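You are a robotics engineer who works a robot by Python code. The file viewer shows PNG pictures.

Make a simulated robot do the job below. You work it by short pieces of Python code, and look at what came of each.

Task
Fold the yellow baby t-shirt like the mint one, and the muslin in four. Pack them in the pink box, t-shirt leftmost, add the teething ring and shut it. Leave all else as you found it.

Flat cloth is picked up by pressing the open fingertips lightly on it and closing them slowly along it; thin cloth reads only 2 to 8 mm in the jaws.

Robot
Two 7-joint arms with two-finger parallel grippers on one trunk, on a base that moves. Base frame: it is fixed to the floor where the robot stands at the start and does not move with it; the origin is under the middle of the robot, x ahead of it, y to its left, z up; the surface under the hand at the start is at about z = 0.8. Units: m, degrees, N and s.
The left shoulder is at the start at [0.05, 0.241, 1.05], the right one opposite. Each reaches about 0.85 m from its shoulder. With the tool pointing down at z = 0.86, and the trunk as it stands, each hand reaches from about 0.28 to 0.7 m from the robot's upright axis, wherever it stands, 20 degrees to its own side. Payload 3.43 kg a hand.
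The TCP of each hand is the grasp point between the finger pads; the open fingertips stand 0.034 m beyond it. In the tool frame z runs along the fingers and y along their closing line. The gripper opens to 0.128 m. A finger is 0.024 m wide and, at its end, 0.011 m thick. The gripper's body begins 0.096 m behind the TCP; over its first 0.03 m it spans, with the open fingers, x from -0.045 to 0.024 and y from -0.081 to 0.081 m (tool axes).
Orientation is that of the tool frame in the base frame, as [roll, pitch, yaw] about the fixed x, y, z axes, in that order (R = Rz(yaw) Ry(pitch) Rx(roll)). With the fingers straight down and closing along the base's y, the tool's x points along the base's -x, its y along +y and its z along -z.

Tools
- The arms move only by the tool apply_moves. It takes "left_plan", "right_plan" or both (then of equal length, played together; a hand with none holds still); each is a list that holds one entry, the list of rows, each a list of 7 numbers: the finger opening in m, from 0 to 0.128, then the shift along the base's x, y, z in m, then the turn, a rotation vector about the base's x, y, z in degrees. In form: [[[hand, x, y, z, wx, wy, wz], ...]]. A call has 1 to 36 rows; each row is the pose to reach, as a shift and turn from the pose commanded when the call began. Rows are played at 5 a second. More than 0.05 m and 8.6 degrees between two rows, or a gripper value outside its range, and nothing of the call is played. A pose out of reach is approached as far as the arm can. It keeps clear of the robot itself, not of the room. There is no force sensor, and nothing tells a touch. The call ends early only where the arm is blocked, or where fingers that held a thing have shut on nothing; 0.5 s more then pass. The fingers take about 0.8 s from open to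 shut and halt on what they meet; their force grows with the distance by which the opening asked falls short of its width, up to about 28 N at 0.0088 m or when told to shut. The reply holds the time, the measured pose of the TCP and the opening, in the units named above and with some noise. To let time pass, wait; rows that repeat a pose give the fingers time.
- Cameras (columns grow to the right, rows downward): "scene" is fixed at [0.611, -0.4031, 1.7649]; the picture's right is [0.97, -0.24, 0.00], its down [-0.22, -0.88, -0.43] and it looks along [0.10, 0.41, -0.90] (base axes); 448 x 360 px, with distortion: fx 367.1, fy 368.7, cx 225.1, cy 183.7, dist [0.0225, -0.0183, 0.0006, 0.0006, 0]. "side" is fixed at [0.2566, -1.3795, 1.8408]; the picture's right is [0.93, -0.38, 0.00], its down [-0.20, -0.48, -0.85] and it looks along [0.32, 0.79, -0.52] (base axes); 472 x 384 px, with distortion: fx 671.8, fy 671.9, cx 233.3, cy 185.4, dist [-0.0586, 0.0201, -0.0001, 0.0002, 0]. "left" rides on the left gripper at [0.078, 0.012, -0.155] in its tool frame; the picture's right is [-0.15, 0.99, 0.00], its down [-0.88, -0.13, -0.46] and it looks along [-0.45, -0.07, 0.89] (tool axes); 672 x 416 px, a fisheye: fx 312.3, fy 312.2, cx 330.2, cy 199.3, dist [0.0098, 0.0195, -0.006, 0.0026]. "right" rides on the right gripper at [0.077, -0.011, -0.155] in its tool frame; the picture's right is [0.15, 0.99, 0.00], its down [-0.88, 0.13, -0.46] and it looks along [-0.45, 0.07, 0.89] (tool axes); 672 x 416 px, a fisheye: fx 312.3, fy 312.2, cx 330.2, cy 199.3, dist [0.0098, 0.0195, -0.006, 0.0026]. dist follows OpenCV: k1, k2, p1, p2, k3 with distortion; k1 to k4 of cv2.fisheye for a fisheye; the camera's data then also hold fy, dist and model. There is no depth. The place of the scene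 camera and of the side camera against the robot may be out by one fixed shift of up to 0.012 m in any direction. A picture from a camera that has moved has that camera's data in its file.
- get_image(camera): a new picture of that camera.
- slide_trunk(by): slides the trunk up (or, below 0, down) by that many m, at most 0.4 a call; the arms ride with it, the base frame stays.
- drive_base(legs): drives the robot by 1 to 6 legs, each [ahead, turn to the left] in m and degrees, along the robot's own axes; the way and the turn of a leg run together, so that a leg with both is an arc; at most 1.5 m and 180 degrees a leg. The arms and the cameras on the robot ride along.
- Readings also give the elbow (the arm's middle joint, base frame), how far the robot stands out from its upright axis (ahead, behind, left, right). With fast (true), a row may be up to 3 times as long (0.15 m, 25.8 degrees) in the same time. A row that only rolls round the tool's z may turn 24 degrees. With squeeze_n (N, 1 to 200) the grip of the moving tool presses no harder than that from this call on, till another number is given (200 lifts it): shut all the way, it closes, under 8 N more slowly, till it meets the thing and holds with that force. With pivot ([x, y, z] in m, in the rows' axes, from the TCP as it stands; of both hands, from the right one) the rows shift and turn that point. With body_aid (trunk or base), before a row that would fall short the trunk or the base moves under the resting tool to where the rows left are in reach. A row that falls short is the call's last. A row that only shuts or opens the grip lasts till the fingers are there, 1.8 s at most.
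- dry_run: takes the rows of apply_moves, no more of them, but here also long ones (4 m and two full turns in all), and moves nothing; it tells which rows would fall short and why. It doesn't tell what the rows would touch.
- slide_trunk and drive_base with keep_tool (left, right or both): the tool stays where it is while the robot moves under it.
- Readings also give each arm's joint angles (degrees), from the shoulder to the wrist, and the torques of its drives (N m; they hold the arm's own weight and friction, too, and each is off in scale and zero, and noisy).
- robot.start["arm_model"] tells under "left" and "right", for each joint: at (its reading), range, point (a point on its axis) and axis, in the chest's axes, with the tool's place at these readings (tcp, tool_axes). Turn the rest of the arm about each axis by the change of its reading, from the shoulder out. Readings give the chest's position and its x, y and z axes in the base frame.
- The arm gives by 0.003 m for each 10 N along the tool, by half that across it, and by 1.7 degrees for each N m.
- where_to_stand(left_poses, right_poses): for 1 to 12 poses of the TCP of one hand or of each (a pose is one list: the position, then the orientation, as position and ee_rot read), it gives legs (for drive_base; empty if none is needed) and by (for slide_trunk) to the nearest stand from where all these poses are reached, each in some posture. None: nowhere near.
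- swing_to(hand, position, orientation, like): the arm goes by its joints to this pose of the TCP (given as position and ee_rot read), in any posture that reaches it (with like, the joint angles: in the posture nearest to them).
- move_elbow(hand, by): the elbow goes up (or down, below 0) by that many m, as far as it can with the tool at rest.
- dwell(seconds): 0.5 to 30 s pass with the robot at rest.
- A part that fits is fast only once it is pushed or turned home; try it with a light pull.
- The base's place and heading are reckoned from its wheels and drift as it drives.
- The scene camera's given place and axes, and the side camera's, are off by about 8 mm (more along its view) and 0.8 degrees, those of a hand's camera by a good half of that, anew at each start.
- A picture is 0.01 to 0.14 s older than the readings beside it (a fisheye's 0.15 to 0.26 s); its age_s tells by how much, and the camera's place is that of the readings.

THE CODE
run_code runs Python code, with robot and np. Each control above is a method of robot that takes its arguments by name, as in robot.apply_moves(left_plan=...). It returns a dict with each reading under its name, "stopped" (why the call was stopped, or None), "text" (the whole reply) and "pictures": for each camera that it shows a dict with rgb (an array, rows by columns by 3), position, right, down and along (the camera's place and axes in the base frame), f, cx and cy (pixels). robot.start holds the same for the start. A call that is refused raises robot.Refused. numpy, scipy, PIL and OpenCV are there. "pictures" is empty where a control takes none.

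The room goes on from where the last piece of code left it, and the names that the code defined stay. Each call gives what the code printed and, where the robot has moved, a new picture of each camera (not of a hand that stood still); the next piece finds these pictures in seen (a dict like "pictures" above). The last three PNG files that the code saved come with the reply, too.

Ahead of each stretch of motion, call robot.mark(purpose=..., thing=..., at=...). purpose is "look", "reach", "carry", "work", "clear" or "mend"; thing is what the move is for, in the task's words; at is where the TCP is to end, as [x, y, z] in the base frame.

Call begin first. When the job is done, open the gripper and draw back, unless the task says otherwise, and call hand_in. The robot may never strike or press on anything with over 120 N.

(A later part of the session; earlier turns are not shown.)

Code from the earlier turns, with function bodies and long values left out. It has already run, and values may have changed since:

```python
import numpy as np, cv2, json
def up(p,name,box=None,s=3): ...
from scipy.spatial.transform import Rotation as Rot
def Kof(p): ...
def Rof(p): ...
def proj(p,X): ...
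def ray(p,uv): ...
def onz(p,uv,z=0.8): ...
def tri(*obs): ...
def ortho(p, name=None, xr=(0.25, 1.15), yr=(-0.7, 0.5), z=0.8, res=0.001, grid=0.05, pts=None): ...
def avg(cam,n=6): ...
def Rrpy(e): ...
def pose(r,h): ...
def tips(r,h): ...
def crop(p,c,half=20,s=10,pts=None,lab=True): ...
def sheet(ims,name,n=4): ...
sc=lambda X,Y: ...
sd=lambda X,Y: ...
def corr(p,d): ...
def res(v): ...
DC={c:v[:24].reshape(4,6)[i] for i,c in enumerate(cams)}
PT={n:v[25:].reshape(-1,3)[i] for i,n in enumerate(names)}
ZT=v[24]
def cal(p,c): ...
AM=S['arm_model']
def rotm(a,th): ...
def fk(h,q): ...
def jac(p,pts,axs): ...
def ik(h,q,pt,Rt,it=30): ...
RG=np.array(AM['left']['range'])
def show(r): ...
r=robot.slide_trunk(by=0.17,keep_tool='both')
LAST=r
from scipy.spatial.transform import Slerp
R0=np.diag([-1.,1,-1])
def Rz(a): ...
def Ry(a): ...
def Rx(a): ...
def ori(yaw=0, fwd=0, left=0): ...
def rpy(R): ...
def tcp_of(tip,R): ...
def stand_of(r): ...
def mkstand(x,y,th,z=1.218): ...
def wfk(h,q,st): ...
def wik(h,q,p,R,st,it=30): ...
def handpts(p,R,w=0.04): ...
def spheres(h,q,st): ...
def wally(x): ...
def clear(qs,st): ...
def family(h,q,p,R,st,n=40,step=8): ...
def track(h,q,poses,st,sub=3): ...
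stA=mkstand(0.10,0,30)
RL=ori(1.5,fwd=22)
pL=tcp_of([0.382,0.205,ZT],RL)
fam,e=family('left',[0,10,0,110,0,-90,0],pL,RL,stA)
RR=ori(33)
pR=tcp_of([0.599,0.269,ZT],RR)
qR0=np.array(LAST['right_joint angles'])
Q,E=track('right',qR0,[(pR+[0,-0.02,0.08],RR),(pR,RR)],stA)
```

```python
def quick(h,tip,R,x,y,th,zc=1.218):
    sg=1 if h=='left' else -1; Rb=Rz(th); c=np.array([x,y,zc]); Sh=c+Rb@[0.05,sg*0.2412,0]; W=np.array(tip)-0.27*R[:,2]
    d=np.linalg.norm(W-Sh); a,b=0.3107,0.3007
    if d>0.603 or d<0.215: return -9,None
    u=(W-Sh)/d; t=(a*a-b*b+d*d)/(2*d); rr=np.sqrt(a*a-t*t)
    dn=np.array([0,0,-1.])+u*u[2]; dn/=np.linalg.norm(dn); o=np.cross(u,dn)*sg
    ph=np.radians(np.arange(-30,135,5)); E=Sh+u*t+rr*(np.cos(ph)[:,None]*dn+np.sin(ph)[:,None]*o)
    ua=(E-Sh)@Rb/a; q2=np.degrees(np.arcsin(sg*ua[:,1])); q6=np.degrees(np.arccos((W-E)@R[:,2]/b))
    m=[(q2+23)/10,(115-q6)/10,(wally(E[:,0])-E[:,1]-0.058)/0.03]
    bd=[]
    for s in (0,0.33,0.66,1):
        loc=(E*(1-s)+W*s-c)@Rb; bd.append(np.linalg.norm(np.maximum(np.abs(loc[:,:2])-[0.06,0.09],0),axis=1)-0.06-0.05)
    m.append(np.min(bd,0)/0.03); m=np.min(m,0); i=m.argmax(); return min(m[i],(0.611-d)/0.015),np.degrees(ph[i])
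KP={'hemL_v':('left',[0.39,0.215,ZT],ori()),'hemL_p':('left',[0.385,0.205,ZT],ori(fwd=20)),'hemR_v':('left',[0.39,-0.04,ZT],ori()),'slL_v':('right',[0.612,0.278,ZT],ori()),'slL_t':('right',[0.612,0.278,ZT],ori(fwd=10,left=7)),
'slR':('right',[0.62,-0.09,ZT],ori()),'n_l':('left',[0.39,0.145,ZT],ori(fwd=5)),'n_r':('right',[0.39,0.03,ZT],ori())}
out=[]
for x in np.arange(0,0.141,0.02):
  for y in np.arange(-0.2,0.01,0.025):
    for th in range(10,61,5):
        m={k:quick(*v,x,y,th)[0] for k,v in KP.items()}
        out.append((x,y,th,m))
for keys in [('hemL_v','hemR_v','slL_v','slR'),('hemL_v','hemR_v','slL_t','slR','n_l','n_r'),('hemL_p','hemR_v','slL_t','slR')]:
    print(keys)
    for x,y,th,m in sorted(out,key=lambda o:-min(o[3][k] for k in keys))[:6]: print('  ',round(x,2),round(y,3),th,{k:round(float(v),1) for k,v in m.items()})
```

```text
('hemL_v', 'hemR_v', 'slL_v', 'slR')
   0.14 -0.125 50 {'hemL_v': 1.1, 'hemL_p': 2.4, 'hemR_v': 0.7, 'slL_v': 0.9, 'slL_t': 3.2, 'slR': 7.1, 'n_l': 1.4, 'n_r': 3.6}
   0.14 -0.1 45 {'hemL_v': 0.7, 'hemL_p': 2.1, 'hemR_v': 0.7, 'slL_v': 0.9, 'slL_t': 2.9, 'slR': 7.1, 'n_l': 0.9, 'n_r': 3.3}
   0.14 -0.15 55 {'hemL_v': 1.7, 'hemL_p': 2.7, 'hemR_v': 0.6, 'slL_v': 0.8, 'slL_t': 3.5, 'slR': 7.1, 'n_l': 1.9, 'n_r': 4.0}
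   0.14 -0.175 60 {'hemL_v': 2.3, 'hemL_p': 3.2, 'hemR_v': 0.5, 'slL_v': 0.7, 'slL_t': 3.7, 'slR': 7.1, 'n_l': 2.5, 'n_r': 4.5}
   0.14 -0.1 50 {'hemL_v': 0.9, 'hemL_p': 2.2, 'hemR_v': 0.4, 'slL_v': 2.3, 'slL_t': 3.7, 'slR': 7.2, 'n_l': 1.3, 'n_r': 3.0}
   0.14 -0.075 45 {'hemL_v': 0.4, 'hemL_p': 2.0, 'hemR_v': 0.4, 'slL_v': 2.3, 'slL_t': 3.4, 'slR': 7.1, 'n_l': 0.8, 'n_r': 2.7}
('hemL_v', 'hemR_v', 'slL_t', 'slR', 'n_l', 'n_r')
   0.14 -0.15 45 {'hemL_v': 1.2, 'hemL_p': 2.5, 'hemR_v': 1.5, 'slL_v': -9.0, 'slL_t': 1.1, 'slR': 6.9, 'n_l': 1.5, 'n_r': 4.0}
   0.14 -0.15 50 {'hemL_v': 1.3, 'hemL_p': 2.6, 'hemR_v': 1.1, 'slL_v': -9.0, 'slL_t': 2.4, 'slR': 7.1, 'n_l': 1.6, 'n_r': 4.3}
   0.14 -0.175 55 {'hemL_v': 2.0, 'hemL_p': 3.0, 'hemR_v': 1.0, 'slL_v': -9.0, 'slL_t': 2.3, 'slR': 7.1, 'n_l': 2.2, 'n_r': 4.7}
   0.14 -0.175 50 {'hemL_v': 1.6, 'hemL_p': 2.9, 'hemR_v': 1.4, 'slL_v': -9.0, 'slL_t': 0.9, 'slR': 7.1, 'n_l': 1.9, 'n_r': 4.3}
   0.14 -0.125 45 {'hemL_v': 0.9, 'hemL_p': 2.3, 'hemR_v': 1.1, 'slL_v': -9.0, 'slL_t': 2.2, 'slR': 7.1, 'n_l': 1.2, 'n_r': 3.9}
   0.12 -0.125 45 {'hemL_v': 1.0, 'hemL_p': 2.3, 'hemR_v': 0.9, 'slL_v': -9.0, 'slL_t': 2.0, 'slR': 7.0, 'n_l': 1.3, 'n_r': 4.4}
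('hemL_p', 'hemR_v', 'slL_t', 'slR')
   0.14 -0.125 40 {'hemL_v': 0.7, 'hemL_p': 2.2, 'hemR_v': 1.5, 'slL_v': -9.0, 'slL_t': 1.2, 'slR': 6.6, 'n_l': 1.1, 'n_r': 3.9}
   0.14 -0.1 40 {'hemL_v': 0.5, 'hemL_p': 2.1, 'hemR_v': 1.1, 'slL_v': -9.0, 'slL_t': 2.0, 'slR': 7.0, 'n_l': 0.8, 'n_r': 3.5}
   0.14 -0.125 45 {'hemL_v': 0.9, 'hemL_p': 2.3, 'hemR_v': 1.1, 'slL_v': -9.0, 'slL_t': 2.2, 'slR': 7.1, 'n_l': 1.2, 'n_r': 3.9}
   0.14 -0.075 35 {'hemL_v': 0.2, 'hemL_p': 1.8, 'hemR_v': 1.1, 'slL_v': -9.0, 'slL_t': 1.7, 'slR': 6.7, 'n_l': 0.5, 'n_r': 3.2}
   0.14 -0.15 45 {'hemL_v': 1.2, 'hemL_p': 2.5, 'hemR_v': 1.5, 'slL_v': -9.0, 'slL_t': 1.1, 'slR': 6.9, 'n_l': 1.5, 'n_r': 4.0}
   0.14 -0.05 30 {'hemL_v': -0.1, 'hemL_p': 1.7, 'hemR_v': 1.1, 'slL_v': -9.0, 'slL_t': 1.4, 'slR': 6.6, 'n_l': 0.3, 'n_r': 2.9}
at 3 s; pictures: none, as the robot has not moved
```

```python
def slerp(Ra,Rb,t): return Rot.from_rotvec(Rot.from_matrix(Rb@Ra.T).as_rotvec()*t).as_matrix()@Ra
def sm(t): return t*t*(3-2*t)
def T(tip,R,w): return (tcp_of(tip,R),R,w)
def tipof(k): return k[0]+0.034*k[1][:,2]
SO=np.array([0.369,0.0874,0]); SA=1.5
def sh(a,b,z=0.): return SO+Rz(SA)@np.array([a,b,0])+[0,0,ZT+z]
def sidefold(sg,n=12,tiltL=18,tiltR=22,slv_t=0,hemfwd=0,zl=0.009,zs=0.009):
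    # sg=-1 right side, +1 left side. returns grasp/arc keys for hem hand and sleeve hand (closed tips)
    fb=0.075; w=0.0
    hb=0.1345-0.031; ha=0.017
    ea,eb=0.2386-0.0+0.538*0.032,0.2025-0.843*0.032
    H=[];Sl=[]
    Rh0=ori(SA,fwd=hemfwd); Rh1=ori(SA,fwd=hemfwd,left=sg*tiltL)
    Rs0=ori(SA+sg*33,fwd=slv_t*0.84,left=slv_t*0.54*sg); Rs1=ori(SA-sg*25,fwd=tiltR*0.45,left=sg*tiltR*0.89)
    for t in np.linspace(0,1,n+1):
        ph=np.pi*t
        for L,a,r,hk,z1,Ra,Rb in ((H,ha,hb-fb,0.9,zl,Rh0,Rh1),(Sl,ea,eb-fb,0.75,zs,Rs0,Rs1)):
            b=fb+r*np.cos(ph)+0.005*t; z=hk*r*np.sin(ph)+z1*t+0.002*(1-t)
            L.append(T(sh(a,sg*b,z),slerp(Ra,Rb,sm(t)),0))
    return H,Sl
def up_(k,dz=0.05,d=(0,0)): return (k[0]+[d[0],d[1],dz],k[1],k[2])
def simulate(qs,keys,st,verbose=True):
    Q={}; 
    for h in keys: 
        Q[h],E=track(h,qs[h],[(k[0],k[1]) for k in keys[h]],st)
        if E.max()>1e-3: print('  unreachable',h,np.where(E>1e-3)[0],E.max().round(4))
    n=len(next(iter(keys.values()))); C=[]
    for i in range(n):
        C.append(clear({h:(Q[h][i] if h in Q else np.array(qs[h],float)) for h in qs},st))
    m={k:(round(float(min(c[k] for c in C)),3),int(np.argmin([c[k] for c in C]))) for k in C[0]}
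    if verbose: print('  ',m)
    return Q,m
stA=mkstand(0.135,-0.125,43)
H1,S1=sidefold(-1,6,tiltL=12,tiltR=12); H2,S2=sidefold(1,6,slv_t=12,hemfwd=8)
KL=[up_(H1[0],0.07)]+H1+[up_(H1[-1],0.04,(0,0.04)),up_(H2[0],0.03)]+H2+[up_(H2[-1],0.04,(0,-0.03))]
KR=[up_(S1[0],0.07)]+S1+[up_(S1[-1],0.04,(0,0.04)),up_(S2[0],0.03)]+S2+[up_(S2[-1],0.04,(0,-0.03))]
famL,_=family('left',[60,0,-70,100,40,-95,0],KL[0][0],KL[0][1],stA,n=20,step=6)
qRa=track('right',qR0,[(KR[0][0],KR[0][1])],stA)[0][-1]; print('R',qRa.round(0))
for q in famL[::2]:
    print(q.round(0),wfk('left',q,stA)[2][3].round(3))
    Q,m=simulate({'left':q,'right':qRa},{'left':KL,'right':KR},stA)
print(Q['right'].round(0))
```

```text
R [ 107.   63. -126.  116.  -92.   68.  -54.]
[ 104.  -12. -114.  105.   97.  -61.   71.] [0.277 0.224 1.283]
   {'wall_l': (-0.053, 9), 'tab_l': (0.103, 16), 'body_l': (0.052, 0), 'lim_l': (0.007, 1), 'wall_r': (0.029, 10), 'tab_r': (0.099, 16), 'body_r': (0.151, 10), 'lim_r': (0.018, 1), 'arms': (0.08, 5)}
[  98.  -10. -110.  105.   92.  -68.   72.] [0.275 0.239 1.251]
   {'wall_l': (-0.066, 9), 'tab_l': (0.103, 16), 'body_l': (0.052, 0), 'lim_l': (0.011, 1), 'wall_r': (0.029, 10), 'tab_r': (0.099, 16), 'body_r': (0.151, 10), 'lim_r': (0.018, 1), 'arms': (0.08, 5)}
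[  91.   -8. -105.  105.   87.  -75.   71.] [0.271 0.25  1.218]
   {'wall_l': (-0.074, 9), 'tab_l': (0.103, 16), 'body_l': (0.052, 0), 'lim_l': (0.014, 1), 'wall_r': (0.029, 10), 'tab_r': (0.099, 16), 'body_r': (0.151, 10), 'lim_r': (0.018, 1), 'arms': (0.08, 5)}
[  84.   -6. -100.  105.   82.  -82.   71.] [0.265 0.255 1.184]
   {'wall_l': (-0.077, 9), 'tab_l': (0.103, 16), 'body_l': (0.052, 0), 'lim_l': (0.016, 1), 'wall_r': (0.029, 10), 'tab_r': (0.099, 16), 'body_r': (0.151, 10), 'lim_r': (0.018, 1), 'arms': (0.08, 5)}
[ 78.  -5. -96. 105.  77. -89.  69.] [0.258 0.255 1.15 ]
   {'wall_l': (-0.076, 9), 'tab_l': (0.103, 16), 'body_l': (0.052, 0), 'lim_l': (0.018, 1), 'wall_r': (0.029, 10), 'tab_r': (0.099, 16), 'body_r': (0.151, 10), 'lim_r': (0.018, 1), 'arms': (0.08, 5)}
[ 71.  -5. -91. 105.  72. -96.  68.] [0.25  0.25  1.116]
   {'wall_l': (-0.071, 9), 'tab_l': (0.103, 16), 'body_l': (0.052, 0), 'lim_l': (0.012, 17), 'wall_r': (0.029, 10), 'tab_r': (0.099, 16), 'body_r': (0.151, 10), 'lim_r': (0.018, 1), 'arms': (0.08, 5)}
[  64.   -5.  -86.  105.   66. -102.   65.] [0.241 0.241 1.085]
   {'wall_l': (-0.063, 9), 'tab_l': (0.103, 16), 'body_l': (0.052, 0), 'lim_l': (0.007, 17), 'wall_r': (0.029, 10), 'tab_r': (0.099, 16), 'body_r': (0.151, 10), 'lim_r': (0.018, 1), 'arms': (0.08, 5)}
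[  58.   -6.  -81.  105.   60. -108.   62.] [0.231 0.227 1.056]
   {'wall_l': (-0.051, 9), 'tab_l': (0.103, 16), 'body_l': (0.052, 0), 'lim_l': (0.002, 17), 'wall_r': (0.029, 10), 'tab_r': (0.099, 16), 'body_r': (0.151, 10), 'lim_r': (0.018, 1), 'arms': (0.08, 5)}
[  51.   -7.  -77.  105.   54. -114.   58.] [0.222 0.209 1.03 ]
   {'wall_l': (-0.036, 9), 'tab_l': (0.103, 16), 'body_l': (0.052, 0), 'lim_l': (-0.002, 17), 'wall_r': (0.029, 10), 'tab_r': (0.099, 16), 'body_r': (0.151, 10), 'lim_r': (0.018, 1), 'arms': (0.08, 5)}
[[ 107.   63. -126.  116.  -92.   68.  -54.]
 [  98.   59. -129.  111.  -99.   58.  -52.]
 [ 103.   58. -127.  112.  -94.   64.  -56.]
 [ 105.   50. -124.  108.  -88.   69.  -66.]
 [ 103.   39. -121.   99.  -83.   72.  -79.]
 [  99.   28. -119.   87.  -81.   75.  -93.]
 [  95.   19. -119.   76.  -82.   75. -105.]
 [  90.   14. -120.   69.  -83.   73. -110.]
 [  91.    8. -117.   59.  -80.   79. -115.]
 [  87.    0. -115.   48.  -86.   63. -121.]
 [  83.   -2. -116.   44.  -87.   61. -122.]
 [  89.    4. -115.   56.  -87.   62. -113.]
 [  95.   15. -116.   73.  -89.   60.  -97.]
 [  99.   26. -118.   90.  -94.   56.  -76.]
 [ 100.   37. -121.  103. -103.   52.  -57.]
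 [  97.   44. -123.  110. -114.   49.  -41.]
 [  92.   45. -124.  109. -123.   46.  -33.]
 [  98.   53. -125.  118. -119.   49.  -37.]]
at 3 s; pictures: none, as the robot has not moved
```

```python
def quick2(h,tip,R,x,y,th,zc=1.218,phs=(75,)):
    sg=1 if h=='left' else -1; Rb=Rz(th); c=np.array([x,y,zc]); Sh=c+Rb@[0.05,sg*0.2412,0]; W=np.array(tip)-0.27*R[:,2]
    d=np.linalg.norm(W-Sh); a,b=0.3107,0.3007
    if d>0.606 or d<0.215: return -9
    u=(W-Sh)/d; t=(a*a-b*b+d*d)/(2*d); rr=np.sqrt(a*a-t*t)
    dn=np.array([0,0,-1.])+u*u[2]; dn/=np.linalg.norm(dn); o=np.cross(u,dn)*sg
    ph=np.radians(np.array(phs)); E=Sh+u*t+rr*(np.cos(ph)[:,None]*dn+np.sin(ph)[:,None]*o)
    ua=(E-Sh)@Rb/a; q2=np.degrees(np.arcsin(sg*ua[:,1])); q6=np.degrees(np.arccos((W-E)@R[:,2]/b))
    m=[(q2+23)/10,(115-q6)/10,(wally(E[:,0])-E[:,1]-0.058)/0.03]
    loc=(W-c)@Rb; bd=np.linalg.norm(np.maximum(np.abs(loc[:2])-[0.06,0.09],0))-0.06-0.05
    return min(np.min(m),(0.611-d)/0.012,bd/0.02)
res_=[]
for D in (0.12,0.16,0.19):
  KP={'hemR':('left',[0.39,-0.03,ZT],ori()),'hemR2':('left',[0.39,-0.03-D,ZT],ori()),'slR':('right',[0.62,-0.09,ZT],ori()),'slRe':('right',[0.62,0.115-D,ZT],ori()),
   'hemL':('left',[0.385,0.205-D,ZT],ori()),'slL':('right',[0.612,0.278-D,ZT],ori()),
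   'n_l':('left',[0.39,0.145-D,ZT],ori()),'n_r':('right',[0.39,0.03-D,ZT],ori()),'f_l':('left',[0.685,0.155-D,ZT+.02],ori()),'f_r':('right',[0.685,0.035-D,ZT+.02],ori())}
  out=[]
  for zc in (1.218,):
   for x in np.arange(0.08,0.161,0.01):
    for y in np.arange(-0.26,-0.05,0.02):
     for th in range(0,36,4):
        m={k:quick2(*v,x,y,th,zc,(95,)) for k,v in KP.items()}; out.append((x,y,th,zc,m))
  print(D)
  for x,y,th,zc,m in sorted(out,key=lambda o:-min(o[4].values()))[:4]: print('  ',round(x,2),round(y,3),th,zc,{k:round(float(v),1) for k,v in m.items()})
```

```text
0.12
   0.16 -0.14 24 1.218 {'hemR': 1.5, 'hemR2': 0.6, 'slR': 4.2, 'slRe': 3.8, 'hemL': -1.8, 'slL': -0.2, 'n_l': -0.2, 'n_r': 3.0, 'f_l': 0.6, 'f_r': 4.0}
   0.16 -0.12 24 1.218 {'hemR': 1.5, 'hemR2': 0.2, 'slR': 4.3, 'slRe': 4.1, 'hemL': -2.0, 'slL': 0.6, 'n_l': -0.3, 'n_r': 2.6, 'f_l': 0.3, 'f_r': 4.0}
   0.16 -0.12 20 1.218 {'hemR': 1.5, 'hemR2': 0.5, 'slR': 4.2, 'slRe': 3.5, 'hemL': -2.1, 'slL': -0.3, 'n_l': -0.3, 'n_r': 2.8, 'f_l': 1.2, 'f_r': 4.0}
   0.16 -0.1 24 1.218 {'hemR': 1.5, 'hemR2': -0.1, 'slR': 4.3, 'slRe': 4.2, 'hemL': -2.1, 'slL': 1.2, 'n_l': -0.3, 'n_r': 2.2, 'f_l': -0.0, 'f_r': 4.0}
0.16
   0.16 -0.18 24 1.218 {'hemR': 1.6, 'hemR2': 0.6, 'slR': 4.2, 'slRe': 3.8, 'hemL': -0.4, 'slL': -0.2, 'n_l': 1.1, 'n_r': 3.0, 'f_l': 0.6, 'f_r': 4.0}
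   0.16 -0.06 4 1.218 {'hemR': 2.2, 'hemR2': -0.0, 'slR': 3.9, 'slRe': 3.1, 'hemL': -0.6, 'slL': -0.3, 'n_l': 1.7, 'n_r': 2.7, 'f_l': 2.5, 'f_r': 4.0}
   0.16 -0.16 24 1.218 {'hemR': 1.5, 'hemR2': 0.2, 'slR': 4.2, 'slRe': 4.1, 'hemL': -0.6, 'slL': 0.6, 'n_l': 1.1, 'n_r': 2.6, 'f_l': 0.3, 'f_r': 4.0}
   0.15 -0.06 4 1.218 {'hemR': 2.1, 'hemR2': 0.1, 'slR': 3.8, 'slRe': 3.0, 'hemL': -0.7, 'slL': -0.4, 'n_l': 1.5, 'n_r': 3.2, 'f_l': 2.4, 'f_r': 3.9}
0.19
   0.16 -0.2 24 1.218 {'hemR': 1.7, 'hemR2': 0.4, 'slR': 4.2, 'slRe': 3.9, 'hemL': 0.5, 'slL': 0.3, 'n_l': 2.1, 'n_r': 2.8, 'f_l': 0.4, 'f_r': 4.0}
   0.16 -0.18 20 1.218 {'hemR': 1.5, 'hemR2': 0.3, 'slR': 4.0, 'slRe': 3.7, 'hemL': 0.2, 'slL': 0.1, 'n_l': 2.0, 'n_r': 2.6, 'f_l': 1.0, 'f_r': 4.0}
   0.16 -0.18 24 1.218 {'hemR': 1.6, 'hemR2': 0.0, 'slR': 4.2, 'slRe': 4.2, 'hemL': 0.3, 'slL': 0.9, 'n_l': 2.0, 'n_r': 2.4, 'f_l': 0.1, 'f_r': 4.0}
   0.15 -0.16 20 1.218 {'hemR': 1.5, 'hemR2': 0.0, 'slR': 4.2, 'slRe': 4.1, 'hemL': 0.1, 'slL': 0.6, 'n_l': 2.0, 'n_r': 2.8, 'f_l': 0.4, 'f_r': 4.0}
at 3 s; pictures: none, as the robot has not moved
```

```python
PH=np.arange(30,131,10)
def quick3(h,tip,R,G,zc=1.218):
    # vectorised over stands G (n,3) and swivels -> margins (n,len(PH))
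    sg=1 if h=='left' else -1; th=np.radians(G[:,2]); cx,sx=np.cos(th),np.sin(th)
    ex=np.c_[cx,sx,0*cx]; ey=np.c_[-sx,cx,0*cx]; c=np.c_[G[:,:2],0*cx+zc]; Sh=c+0.05*ex+sg*0.2412*ey; W=np.array(tip)-0.27*R[:,2]
    d=np.linalg.norm(W-Sh,axis=1); a,b=0.3107,0.3007; u=(W-Sh)/d[:,None]; t=(a*a-b*b+d*d)/(2*d); rr=np.sqrt(np.maximum(a*a-t*t,0))
    dn=np.array([0,0,-1.])+u*u[:,2:]; dn/=np.linalg.norm(dn,axis=1)[:,None]; o=np.cross(u,dn)*sg; ph=np.radians(PH)
    E=(Sh+u*t[:,None])[:,None]+rr[:,None,None]*(np.cos(ph)[None,:,None]*dn[:,None]+np.sin(ph)[None,:,None]*o[:,None])
    q2=np.degrees(np.arcsin(np.clip(sg*((E-Sh[:,None])*ey[:,None]).sum(2)/a,-1,1))); q6=np.degrees(np.arccos(np.clip((W-E)@R[:,2]/b,-1,1)))
    loc=np.c_[((W-c)*ex).sum(1),((W-c)*ey).sum(1)]; bd=np.linalg.norm(np.maximum(np.abs(loc)-[0.06,0.09],0),axis=1)-0.11
    m=np.minimum.reduce([(q2+23)/8,(115-q6)/8,(wally(E[...,0])-E[...,1]-0.058)/0.025]); return np.minimum(m,np.minimum.reduce([(0.611-d)/0.012,bd/0.03,(d-0.2)/0.03])[:,None])
G=np.array([(x,y,th) for x in np.arange(0,0.161,0.01) for y in np.arange(-0.24,0.001,0.02) for th in range(-32,40,4)])
def best(KP,n=3,mask=None):
    M={h:np.minimum.reduce([quick3(*v,G) for v in KP.values() if v[0]==h]) for h in('left','right')}
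    sc_=np.minimum(M['left'].max(1),M['right'].max(1))
    if mask is not None: sc_=np.where(mask,sc_,-9)
    for i in np.argsort(-sc_)[:n]: print('    ',G[i].round(2),round(sc_[i],2),'swL',PH[M['left'][i].argmax()])
    return sc_
for D in (0,0.08,0.12,0.16):
    rf={'hemR':('left',[0.39,-0.03,ZT],ori()),'hemR2':('left',[0.39,-0.025-D,ZT],ori()),'hemRe':('left',[0.39,0.05-D,ZT],ori()),'slR':('right',[0.62,-0.09,ZT],ori()),'slRe':('right',[0.615,0.115-D,ZT],ori())}
    lf={'hemL':('right',[0.385,0.205-D,ZT],ori(fwd=5)),'slL':('left',[0.612,0.278-D,ZT],ori()),'slLe':('left',[0.612,0.075-D,ZT],ori())}
    nf={'n_l':('left',[0.39,0.145-D,ZT],ori()),'n_r':('right',[0.39,0.03-D,ZT],ori())}
    ff={'f_l':('left',[0.685,0.155-D,ZT+.02],ori()),'f_r':('right',[0.685,0.035-D,ZT+.02],ori())}
    print('D',D); print('  sides'); best({**rf,**lf}); print('  sides+near'); best({**rf,**lf,**nf}); print('  all'); best({**rf,**lf,**nf,**ff}); print('  third'); best({**nf,**ff})
```

```text
D 0
  sides
     [ 0.14 -0.08 28.  ] 0.68 swL 40
     [ 0.16 -0.1  32.  ] 0.68 swL 40
     [ 0.09 -0.06 20.  ] 0.55 swL 40
  sides+near
     [ 0.14 -0.12 32.  ] 0.45 swL 40
     [ 0.16 -0.14 36.  ] 0.36 swL 40
     [ 0.15 -0.12 32.  ] 0.34 swL 40
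  all
     [ 0.16 -0.1  28.  ] 0.01 swL 30
     [ 0.15 -0.08 24.  ] -0.01 swL 30
     [ 0.16 -0.08 24.  ] -0.04 swL 30
  third
     [ 0.16 -0.18 24.  ] 0.91 swL 50
     [ 0.16 -0.18 20.  ] 0.8 swL 50
     [ 0.15 -0.18 20.  ] 0.79 swL 50
D 0.08
  sides
     [ 0.14 -0.12 24.  ] 1.14 swL 60
     [ 0.15 -0.14 28.  ] 1.1 swL 80
     [ 0.15 -0.12 24.  ] 1.04 swL 50
  sides+near
     [ 0.15 -0.18 32.  ] 0.8 swL 60
     [ 0.14 -0.16 28.  ] 0.8 swL 50
     [ 0.12 -0.14 24.  ] 0.74 swL 50
  all
     [ 0.14 -0.12 20.  ] 0.58 swL 40
     [ 0.16 -0.12 24.  ] 0.57 swL 40
     [ 0.15 -0.12 20.  ] 0.55 swL 40
  third
     [ 0.15 -0.06  0.  ] 2.29 swL 130
     [ 0.14 -0.04  0.  ] 2.25 swL 130
     [ 0.15 -0.02  4.  ] 2.2 swL 130
D 0.12
  sides
     [ 0.1 -0.1 12. ] 1.3 swL 50
     [ 0.11 -0.12 16.  ] 1.27 swL 60
     [ 0.16 -0.12 20.  ] 1.27 swL 50
  sides+near
     [ 0.13 -0.14 20.  ] 1.16 swL 50
     [ 0.16 -0.14 24.  ] 1.07 swL 50
     [ 0.14 -0.14 20.  ] 1.05 swL 50
  all
     [ 0.15 -0.14 20.  ] 0.94 swL 50
     [ 0.16 -0.16 24.  ] 0.85 swL 50
     [ 0.16 -0.14 20.  ] 0.83 swL 50
  third
     [ 0.13 -0.04  0.  ] 3.0 swL 130
     [ 0.13 -0.08  4.  ] 2.96 swL 130
     [ 0.12 -0.04  0.  ] 2.91 swL 130
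D 0.16
  sides
     [ 0.14 -0.14 16.  ] 1.44 swL 60
     [ 0.15 -0.16 20.  ] 1.41 swL 70
     [ 0.15 -0.14 16.  ] 1.38 swL 60
  sides+near
     [ 0.15 -0.16 20.  ] 1.41 swL 60
     [ 0.07 -0.1   4.  ] 1.36 swL 50
     [ 0.08 -0.1   4.  ] 1.33 swL 50
  all
     [ 0.12 -0.1   8.  ] 1.3 swL 50
     [ 0.13 -0.12 12.  ] 1.29 swL 50
     [ 0.11 -0.1   8.  ] 1.28 swL 50
  third
     [ 0.12 -0.12  4.  ] 3.08 swL 120
     [ 0.12 -0.02 -4.  ] 3.08 swL 110
     [ 0.13 -0.16  8.  ] 3.05 swL 120
at 3 s; pictures: none, as the robot has not moved
```

```python
qL0=np.array(LAST['left_joint angles']); qR0=np.array(LAST['right_joint angles'])
def shift(K,d): return [(k[0]+d,k[1],k[2]) for k in K]
for stand in [(0.12,-0.11,6),(0.12,-0.13,8),(0.11,-0.14,10),(0.13,-0.15,10)]:
  st=mkstand(*stand); D=np.array([0,-0.155,0]); print(stand)
  H1,S1=sidefold(-1,4,tiltL=15,tiltR=15); H2,S2=sidefold(1,4,tiltL=15,tiltR=15)
  KL=[up_(H1[0],0.07),H1[0]]+shift(H1,D)+[up_(shift(H1,D)[-1],0.06,(0.0,0.06)),up_(shift(H1,D)[-1],0.08,(0.1,0.2)),up_(shift(S2,D)[0],0.05)]+shift(S2,D)
  KR=[up_(S1[0],0.07),S1[0]]+shift(S1,D)+[up_(shift(S1,D)[-1],0.06,(0,0.0)),up_(shift(S1,D)[-1],0.08,(-0.1,-0.08)),up_(shift(H2,D)[0],0.05)]+shift(H2,D)
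  for yl,yr in [(-90,90),(90,-90)][:1]:
    KL2=KL+[T([0.55,0.05,0.88],ori(yl/2),0),T([0.39,-0.01,ZT],ori(yl),0),T([0.54,-0.005,0.93],ori(yl),0),T([0.685,0,0.82],ori(yl),0)]
    KR2=KR+[T([0.39,-0.1,0.86],ori(yr/2),0),T([0.39,-0.125,ZT],ori(yr),0),T([0.54,-0.12,0.93],ori(yr),0),T([0.685,-0.12,0.82],ori(yr),0)]
    Q,m=simulate({'left':qL0,'right':qR0},{'left':KL2,'right':KR2},st)
    print('   elbow y',[round(float(wfk('left',q,st)[2][3][1]),2) for q in Q['left']])
print(np.c_[Q['left'],Q['right']].round(0).astype(int))
```

```text
(0.12, -0.11, 6)
   {'wall_l': (-0.093, 8), 'tab_l': (0.113, 14), 'body_l': (0.033, 2), 'lim_l': (0.013, 7), 'wall_r': (0.242, 9), 'tab_r': (0.113, 14), 'body_r': (0.04, 14), 'lim_r': (-0.045, 18), 'arms': (0.023, 17)}
   elbow y [0.28, 0.27, 0.12, 0.14, 0.18, 0.23, 0.24, 0.31, 0.39, 0.31, 0.3, 0.28, 0.22, 0.14, 0.1, 0.3, 0.27, 0.27, 0.17]
(0.12, -0.13, 8)
   {'wall_l': (-0.08, 8), 'tab_l': (0.113, 14), 'body_l': (0.033, 2), 'lim_l': (0.012, 7), 'wall_r': (0.242, 9), 'tab_r': (0.113, 14), 'body_r': (0.044, 14), 'lim_r': (-0.043, 18), 'arms': (0.023, 17)}
   elbow y [0.28, 0.27, 0.12, 0.14, 0.18, 0.23, 0.24, 0.31, 0.38, 0.29, 0.28, 0.27, 0.21, 0.14, 0.09, 0.29, 0.27, 0.26, 0.15]
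(0.11, -0.14, 10)
   {'wall_l': (-0.068, 8), 'tab_l': (0.113, 14), 'body_l': (0.042, 2), 'lim_l': (0.012, 14), 'wall_r': (0.242, 9), 'tab_r': (0.113, 14), 'body_r': (0.056, 14), 'lim_r': (-0.044, 18), 'arms': (0.023, 17)}
   elbow y [0.28, 0.27, 0.12, 0.14, 0.19, 0.23, 0.25, 0.31, 0.37, 0.28, 0.27, 0.25, 0.2, 0.12, 0.08, 0.28, 0.27, 0.25, 0.13]
(0.13, -0.15, 10)
   {'wall_l': (-0.069, 8), 'tab_l': (0.113, 14), 'body_l': (0.024, 2), 'lim_l': (0.011, 7), 'wall_r': (0.242, 9), 'tab_r': (0.113, 14), 'body_r': (0.038, 14), 'lim_r': (-0.039, 18), 'arms': (0.023, 17)}
   elbow y [0.28, 0.27, 0.12, 0.14, 0.19, 0.23, 0.25, 0.31, 0.37, 0.28, 0.27, 0.26, 0.21, 0.13, 0.09, 0.29, 0.27, 0.26, 0.15]
[[  88   29 -106  132   77  -79   95   96    7 -115   74  -77   69  -75]
 [  80   28 -113  126   66  -74   95   89    5 -118   69  -80   63  -76]
 [  75   -2 -107  107   70  -79  104   94   30 -124   91  -86   58  -80]
 [  77    2 -105  112   71  -79  104  100   26 -121   91  -82   66  -86]
 [  77   11 -104  119   69  -75  103  100   11 -117   81  -79   74 -101]
 [  76   19 -105  123   66  -69   99   94   -6 -117   65  -81   78 -119]
 [  73   23 -107  123   63  -65   97   86  -14 -121   52  -84   76 -130]
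 [  82   36 -103  133   73  -67   90   94  -12 -117   58  -81   80 -129]
 [  87   55 -100  115   93  -68   50  104    3 -117   99  -83   77 -105]
 [  87   31 -103   80   90  -75   74   96  -17 -112   91  -85   66  -65]
 [  82   29 -105   76   87  -70   73   90  -19 -118   87  -88   62  -65]
 [  88   26 -104   80   89  -77   70   93  -16 -116   93  -90   61  -63]
 [  91   14 -104   79   87  -82   61   96   -9 -117  104  -96   56  -57]
 [  89    1 -107   72   84  -82   49   96   -3 -120  112 -106   50  -51]
 [  83   -7 -111   65   80  -78   42   93   -1 -122  114 -113   48  -47]
 [  93   32 -106  101   90  -75   14  108    1 -121  120  -89   55 -100]
 [  85   27 -118  126   67  -69    5  102   -1 -131  120 -101   48 -139]
 [  99   25 -103  102   96  -79  -24  114   14 -121  103  -71   63 -182]
 [  83    4 -105   50   95  -73  -54   92    6 -123   61  -70   63 -211]]
at 3 s; pictures: none, as the robot has not moved
```

```python
p=avg('right',8); g=(255*(p['rgb']/255.)**0.6).astype(np.uint8); up(g,'a.png',s=2.2)
print(ray(cal(p,'right'),[[5,100],[40,200],[0,180],[30,20],[70,190]]).round(2))
```

```text
[[ 0.12 -0.83 -0.55]
 [ 0.4  -0.74 -0.54]
 [ 0.32 -0.82 -0.48]
 [-0.08 -0.78 -0.62]
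 [ 0.39 -0.68 -0.61]]
at 3 s; pictures: a.png
```

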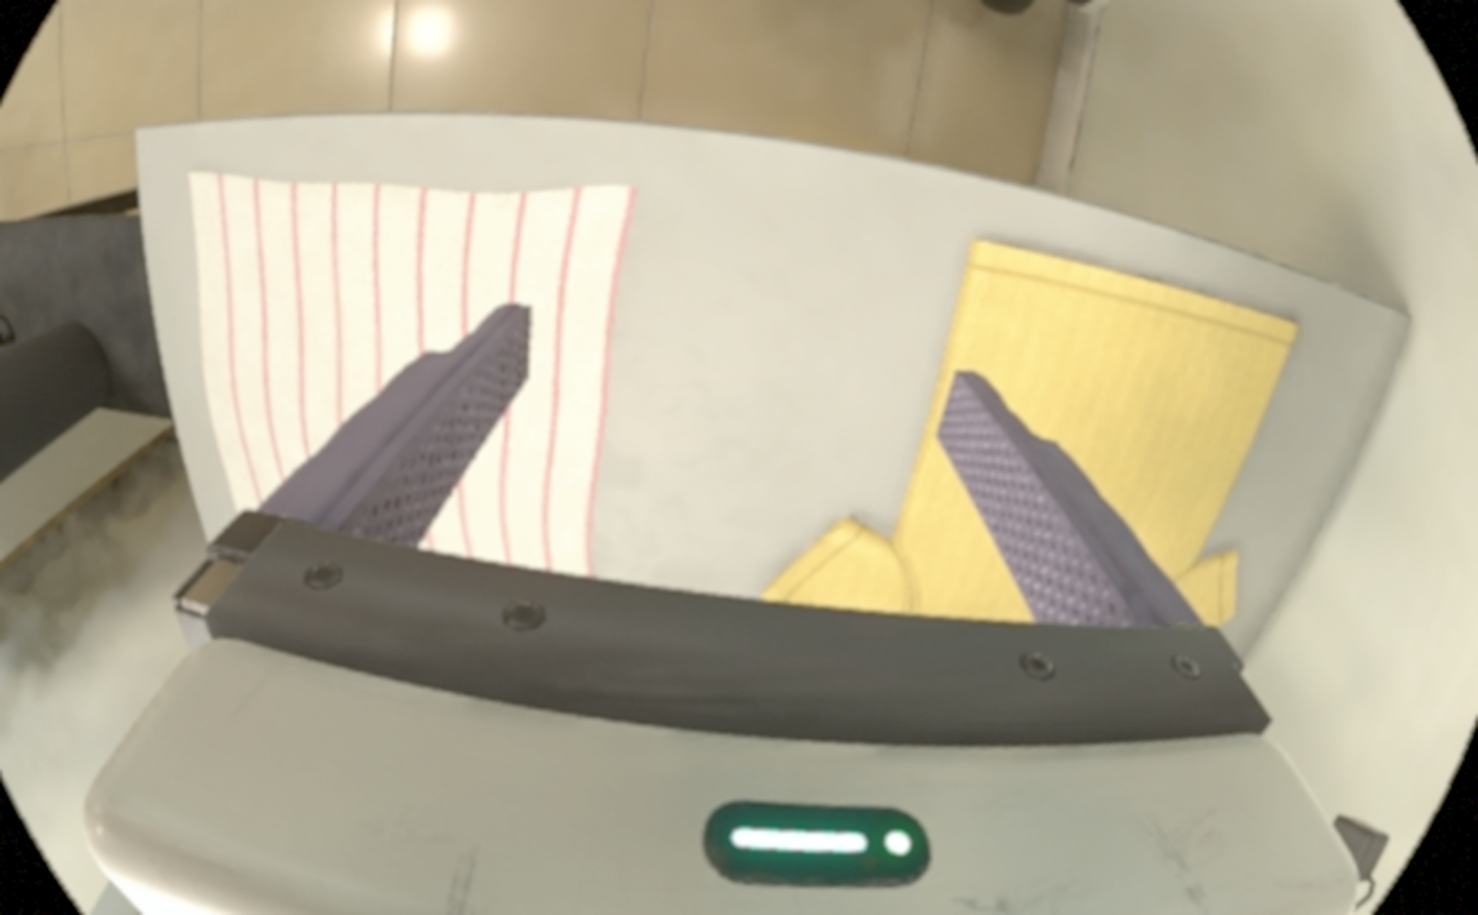

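```python
robot.mark(purpose='reach',thing='yellow baby t-shirt',at=[0.62,-0.09,0.832])
r=robot.drive_base(legs=[[0.04,-62],[0.135,0],[0.024,72]]); show(r); print(r['text'][:200]); LAST=r
```

```text
t 10.3 stopped None base [0.1112, -0.1511, 10.7] chest [0.1131, -0.1523, 1.2181] out [0.66, 0.28, 0.33, 0.51]
  left [0.6928, 0.0548, 0.9204] [179.9, -0.1, -169.7] w 0.128 q [86.7, 7.5, -97.9, 44.7, 93.7, -82.0, 37.1] elb [0.419, 0.171, 1.198] tq [17.92, -0.94, 3.38, -0.73, -0.02, -0.07, 0.03]
  right [0.5421, -0.2519, 1.0184] [-179.9, -0.1, -169.7] w 0.128 q [114.1, 43.1, -111.8, 114.9, -76.0, 78.7, -112.9] elb [0.46, -0.535, 1.309] tq [10.97, -0.97, 6.05, -2.34, -0.23, -0.01, 0.1]
time: 10.3
left_position: [0.6928, 0.0548, 0.9204]
left_ee_rot: [179.9, -0.1, -169.7]
left_gripper_width: 0.128
left_joint angles: [86.7, 7.5, -97.9, 44.7, 93.7, -82.0, 37.1]
left_joint torques: [17.9
at 10 s; pictures: scene, right, left, side
```

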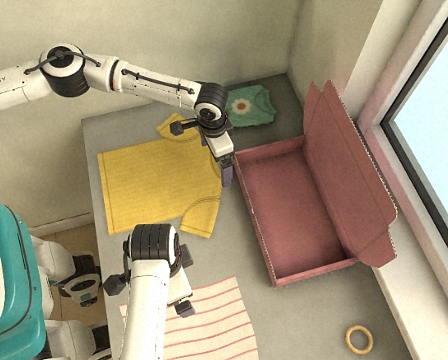

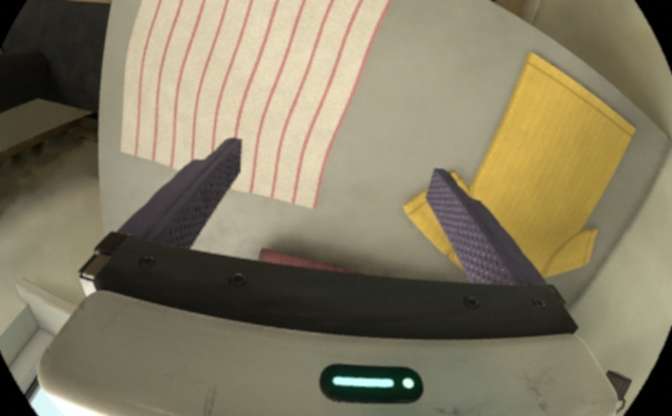

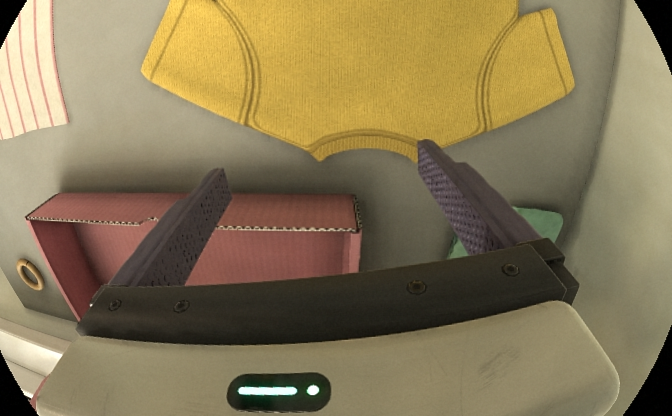

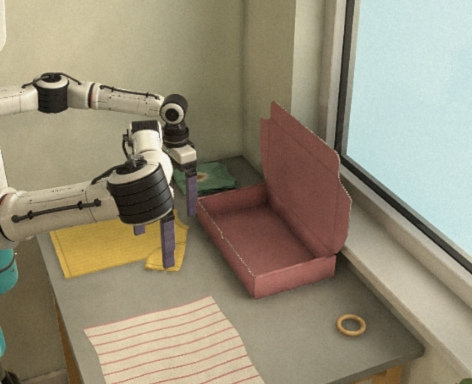

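```python
P1={c:avg(c,6) for c in ['left','right']}
pts=[PT[n] for n in ['hemL','hemR','slRb','slRt','colR','colL','slLt','slLb','mNL','mFL','bFRb']]
ortho(cal(P1['left'],'left'),'a.png',xr=(0.5,0.85),yr=(-0.35,0.38),z=ZT+0.002,res=0.0005,pts=pts)
ortho(cal(P1['right'],'right'),'b.png',xr=(0.3,0.8),yr=(-0.62,0.38),z=ZT+0.002,res=0.0007,pts=pts)
up(P1['left'],'c.png',box=(0,20,400,340),s=4)
```

```text
at 10 s; pictures: a.png, b.png, c.png
```

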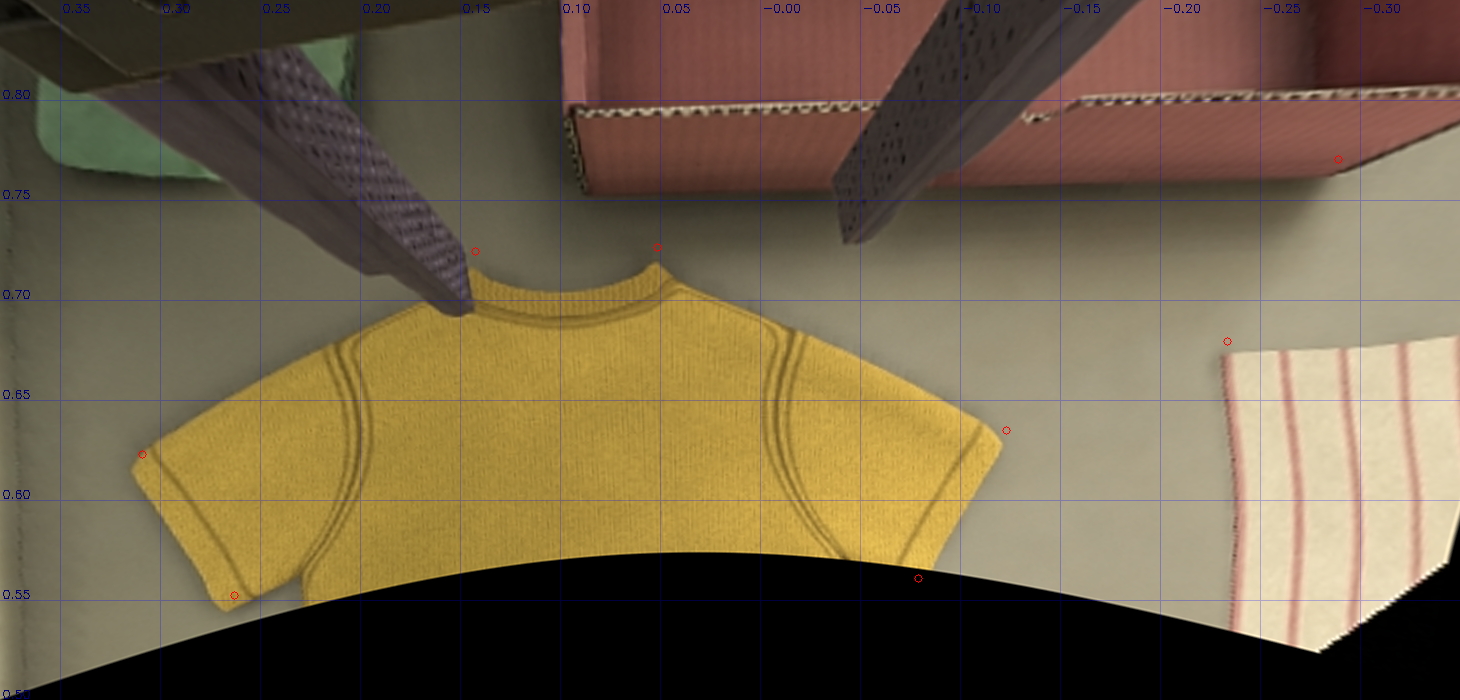

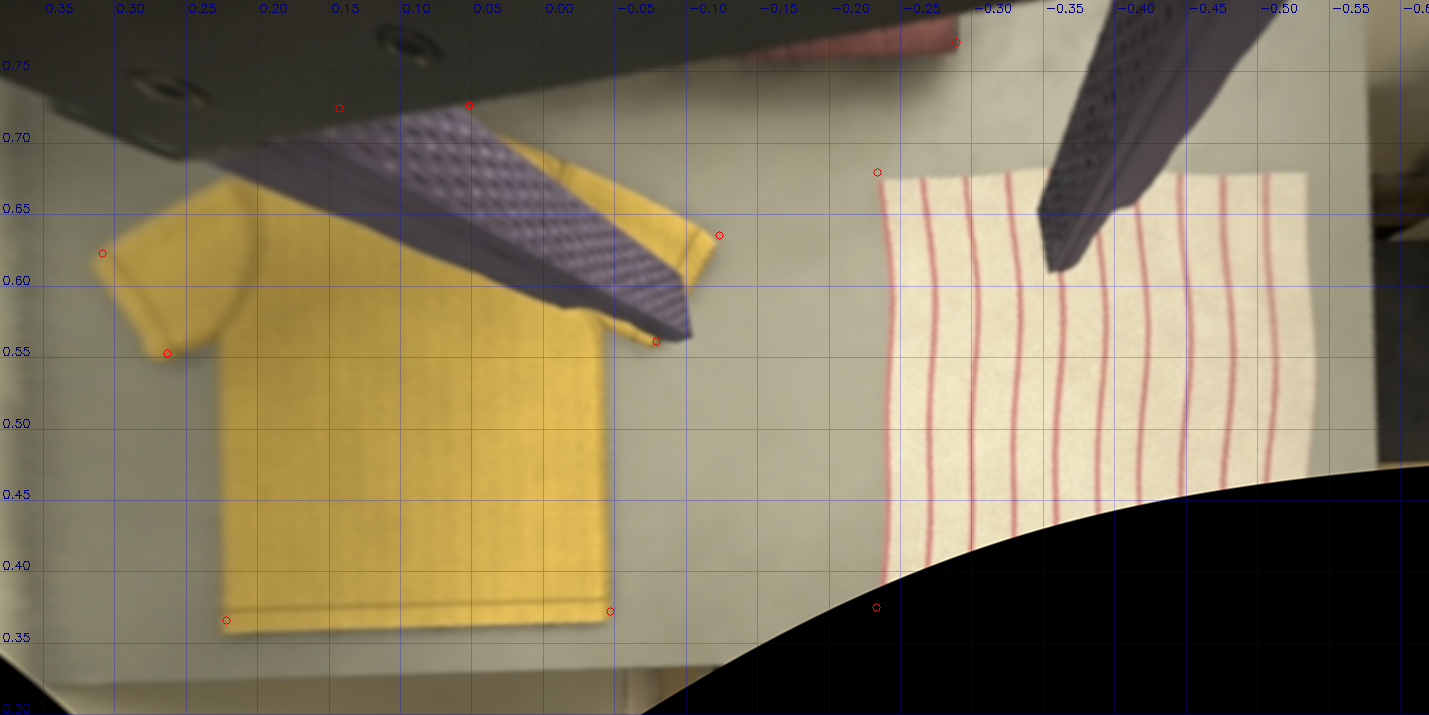

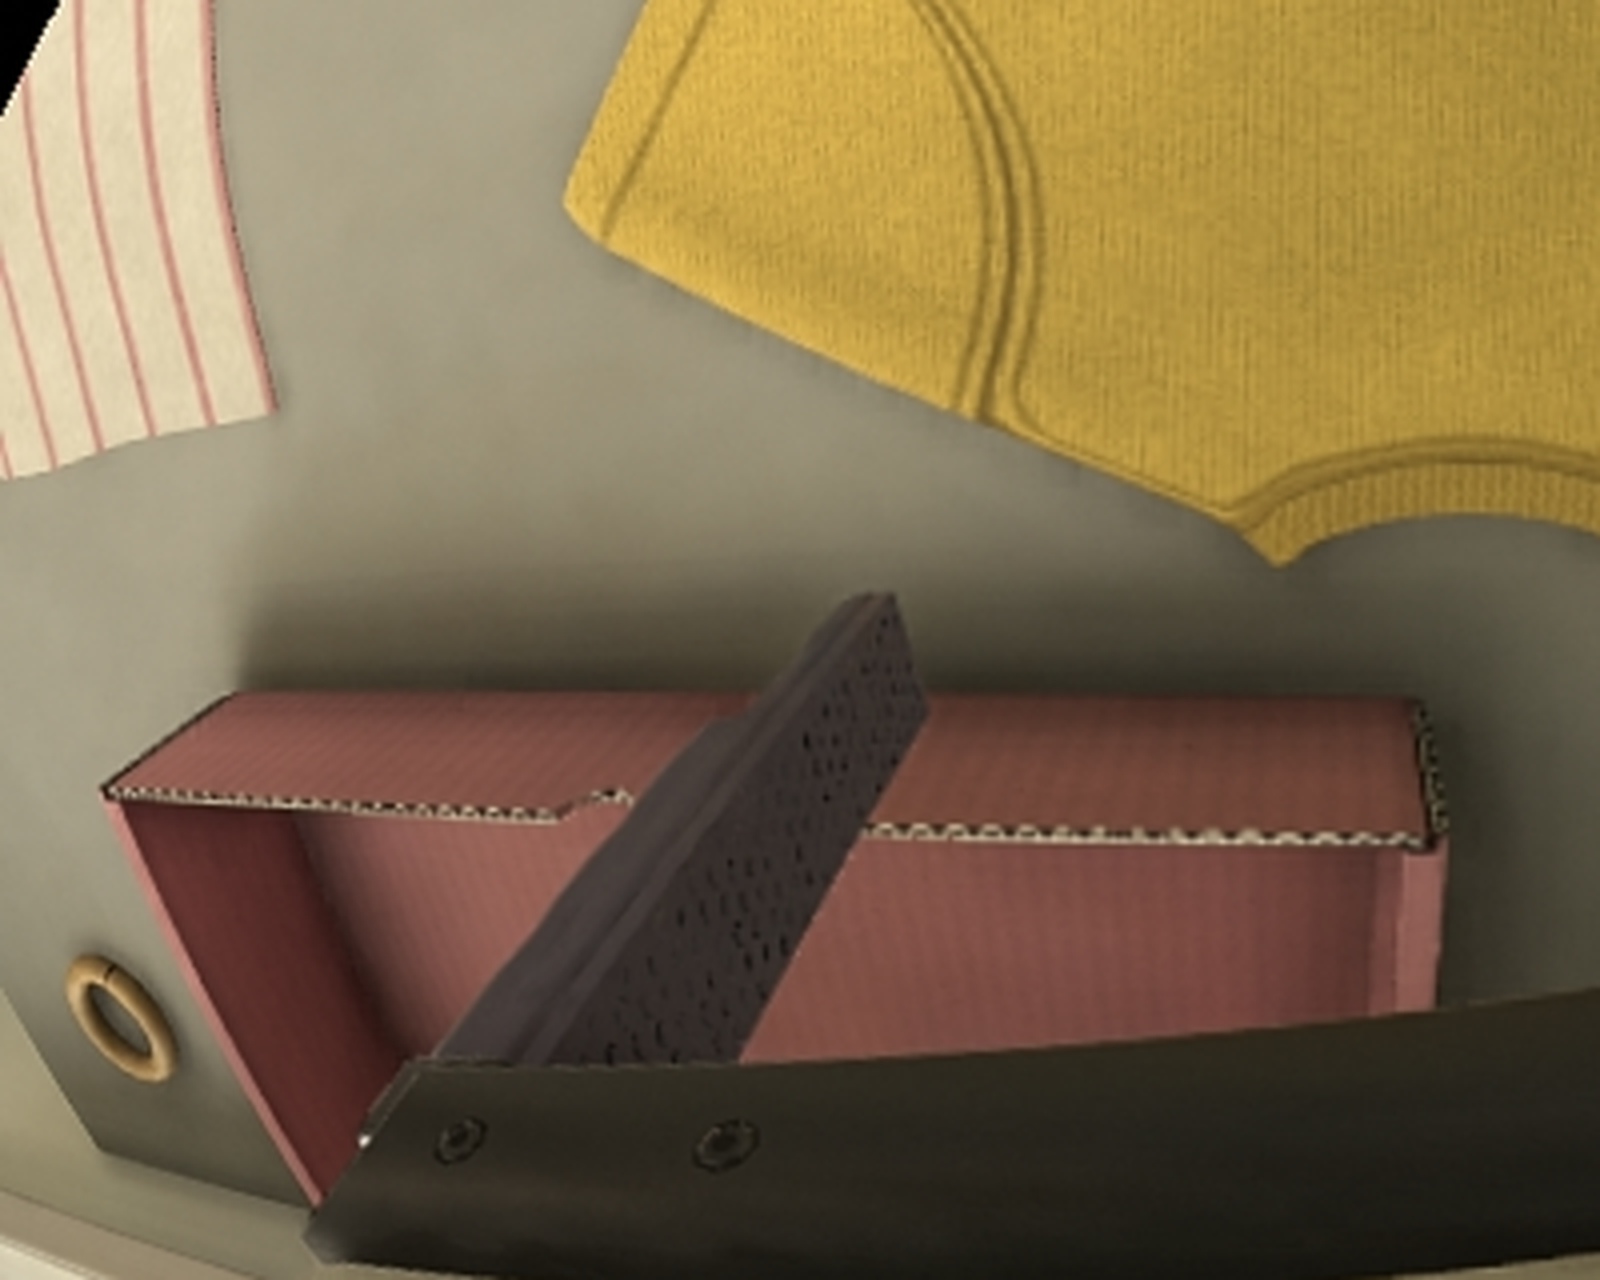

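```python
from scipy.interpolate import CubicSpline, PchipInterpolator
DR={'R':Rz(0.1),'c':np.array([0.6,0,0]),'t':np.array([-0.0072,0.002,0])}
def odo(X): return (np.array(X,float)-DR['c'])@DR['R'].T+DR['c']+DR['t']
def cal(p,c):
    q=corr(p,DC[c])
    if c in('scene','side'):
        q['position']=odo(q['position'])
        for k in('right','down','along'): q[k]=DR['R']@q[k]
    return q
CMD={}
def sync(r,hs=('left','right')):
    for h in hs:
        p,R=pose(r,h); w=CMD[h][2] if h in CMD else r[h+'_gripper_width']; CMD[h]=(p,R,w)
sync(LAST)
def cur(): return {h:np.array(LAST[h+'_joint angles'],float) for h in('left','right')}
def rows_of(h,K):
    p0,R0_,_=CMD[h]
    return [[float(np.clip(k[2],0,0.128)),*map(float,k[0]-p0),*map(float,np.degrees(Rot.from_matrix(k[1]@R0_.T).as_rotvec()))] for k in K]
def path(start,way,n=None,v=0.04,w=7.0,ease=True):
    # smooth path through keys (tcp,R,opening); interpolates the fingertip point
    K=[start]+list(way); Pp=np.array([tipof(k) for k in K])
    ang=[np.degrees(Rot.from_matrix(K[i+1][1]@K[i][1].T).magnitude()) for i in range(len(K)-1)]
    seg=np.maximum(np.maximum(np.linalg.norm(np.diff(Pp,axis=0),axis=1)/v,np.array(ang)/w),0.3); s=np.r_[0,np.cumsum(seg)]
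    f=PchipInterpolator(s,Pp) if len(K)>2 else (lambda t:Pp[0]+(Pp[1]-Pp[0])*t/s[-1])
    sl=Slerp(s,Rot.from_matrix([k[1] for k in K])); ws=[k[2] for k in K]
    def gen(n):
        t=np.arange(1,n+1)/n
        if ease: t=0.6*t+0.4*sm(t)
        return [T(f(min(x,s[-1])),sl(min(x,s[-1])).as_matrix(),float(np.interp(x,s,ws))) for x in t*s[-1]]
    if n: return gen(n)
    n=max(1,int(np.ceil(s[-1]*(1.1 if ease else 1))))
    while not steps_ok(start,gen(n)): n+=1
    return gen(n)
def steps_ok(start,K):
    a=start
    for k in K:
        if np.linalg.norm(k[0]-a[0])>0.049 or np.degrees(Rot.from_matrix(k[1]@a[1].T).magnitude())>8.4: return False
        a=k
    return True
def path2(sl,wl,sr,wr,**kw):
    n=max(len(path(sl,wl,**kw)),len(path(sr,wr,**kw)))
    while not(steps_ok(sl,path(sl,wl,n=n,**kw)) and steps_ok(sr,path(sr,wr,n=n,**kw))): n+=1
    return path(sl,wl,n=n,**kw),path(sr,wr,n=n,**kw)
def check(L=None,R=None):
    keys={h:K for h,K in(('left',L),('right',R)) if K}
    for h,K in keys.items(): assert steps_ok(CMD[h],K),('step',h)
    Q,m=simulate(cur(),keys,stand_of(LAST)); print('   rows',{h:len(K) for h,K in keys.items()},{h:Q[h][-1].round(0).tolist() for h in Q}); return Q,m
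def play(L=None,R=None,quiet=False,**kw):
    global LAST
    keys={h:K for h,K in(('left',L),('right',R)) if K}; n=len(next(iter(keys.values())))
    for i in range(0,n,36):
        r=robot.apply_moves(**{h+'_plan':[rows_of(h,K[i:i+36])] for h,K in keys.items()},**kw); LAST=r
        bad=r['stopped'] is not None
        for h,K in keys.items():
            CMD[h]=K[i:i+36][-1]; e=np.array(r[h+'_position'])-CMD[h][0]
            if not quiet: print('  ',h,'err mm',(e*1000).round(1),'tip',tipof((*pose(r,h),0)).round(4),'w',r[h+'_gripper_width'],'tq',r[h+'_joint torques'])
            if bad or np.linalg.norm(e)>0.008: bad=True
        if bad: print('STOP/short:',r['stopped'],r['text'][:300]); show(r); sync(r,keys); return r
    return r
SO=odo([0.369,0.0874,0]); SA=1.6
def pinch_keys(edge,n_in,R,w0,over,z):
    # edge point, unit direction into the cloth; the inner finger stays put while the jaws close
    inner=np.array(edge)+n_in*(over+w0)
    f=lambda w,zz=z: T([*(inner-n_in*max(w,0.004)/2)[:2],zz],R,w)
    return f
vS=Rz(SA)@[0,1,0]
gH=pinch_keys(sh(0.017,-0.1345),vS,ori(SA),0.026,0.007,ZT)
nS=Rz(SA)@[0.538,0.843,0]
gS=pinch_keys(sh(0.2606-0.843*0.025,-0.2175+0.538*0.025),nS,ori(SA-32.5),0.032,0.008,ZT)
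L,R=path2(CMD['left'],[T([0.52,0.0,0.875],ori(5),0.06),gH(0.026,ZT+0.035),gH(0.026,ZT+0.012)],CMD['right'],[T([0.60,-0.17,0.92],ori(-12),0.06),gS(0.032,ZT+0.04),gS(0.032,ZT+0.012)])
Q,m=check(L,R)
```

```text
{'wall_l': (0.031, 7), 'tab_l': (0.136, 10), 'body_l': (0.06, 10), 'lim_l': (0.018, 9), 'wall_r': (0.371, 9), 'tab_r': (0.136, 10), 'body_r': (0.171, 10), 'lim_r': (0.029, 10), 'arms': (0.033, 4)}
   rows {'left': 11, 'right': 11} {'left': [81.0, 26.0, -111.0, 124.0, 69.0, -74.0, 94.0], 'right': [90.0, 6.0, -117.0, 69.0, -80.0, 64.0, -78.0]}
at 10 s; pictures: none, as the robot has not moved
```

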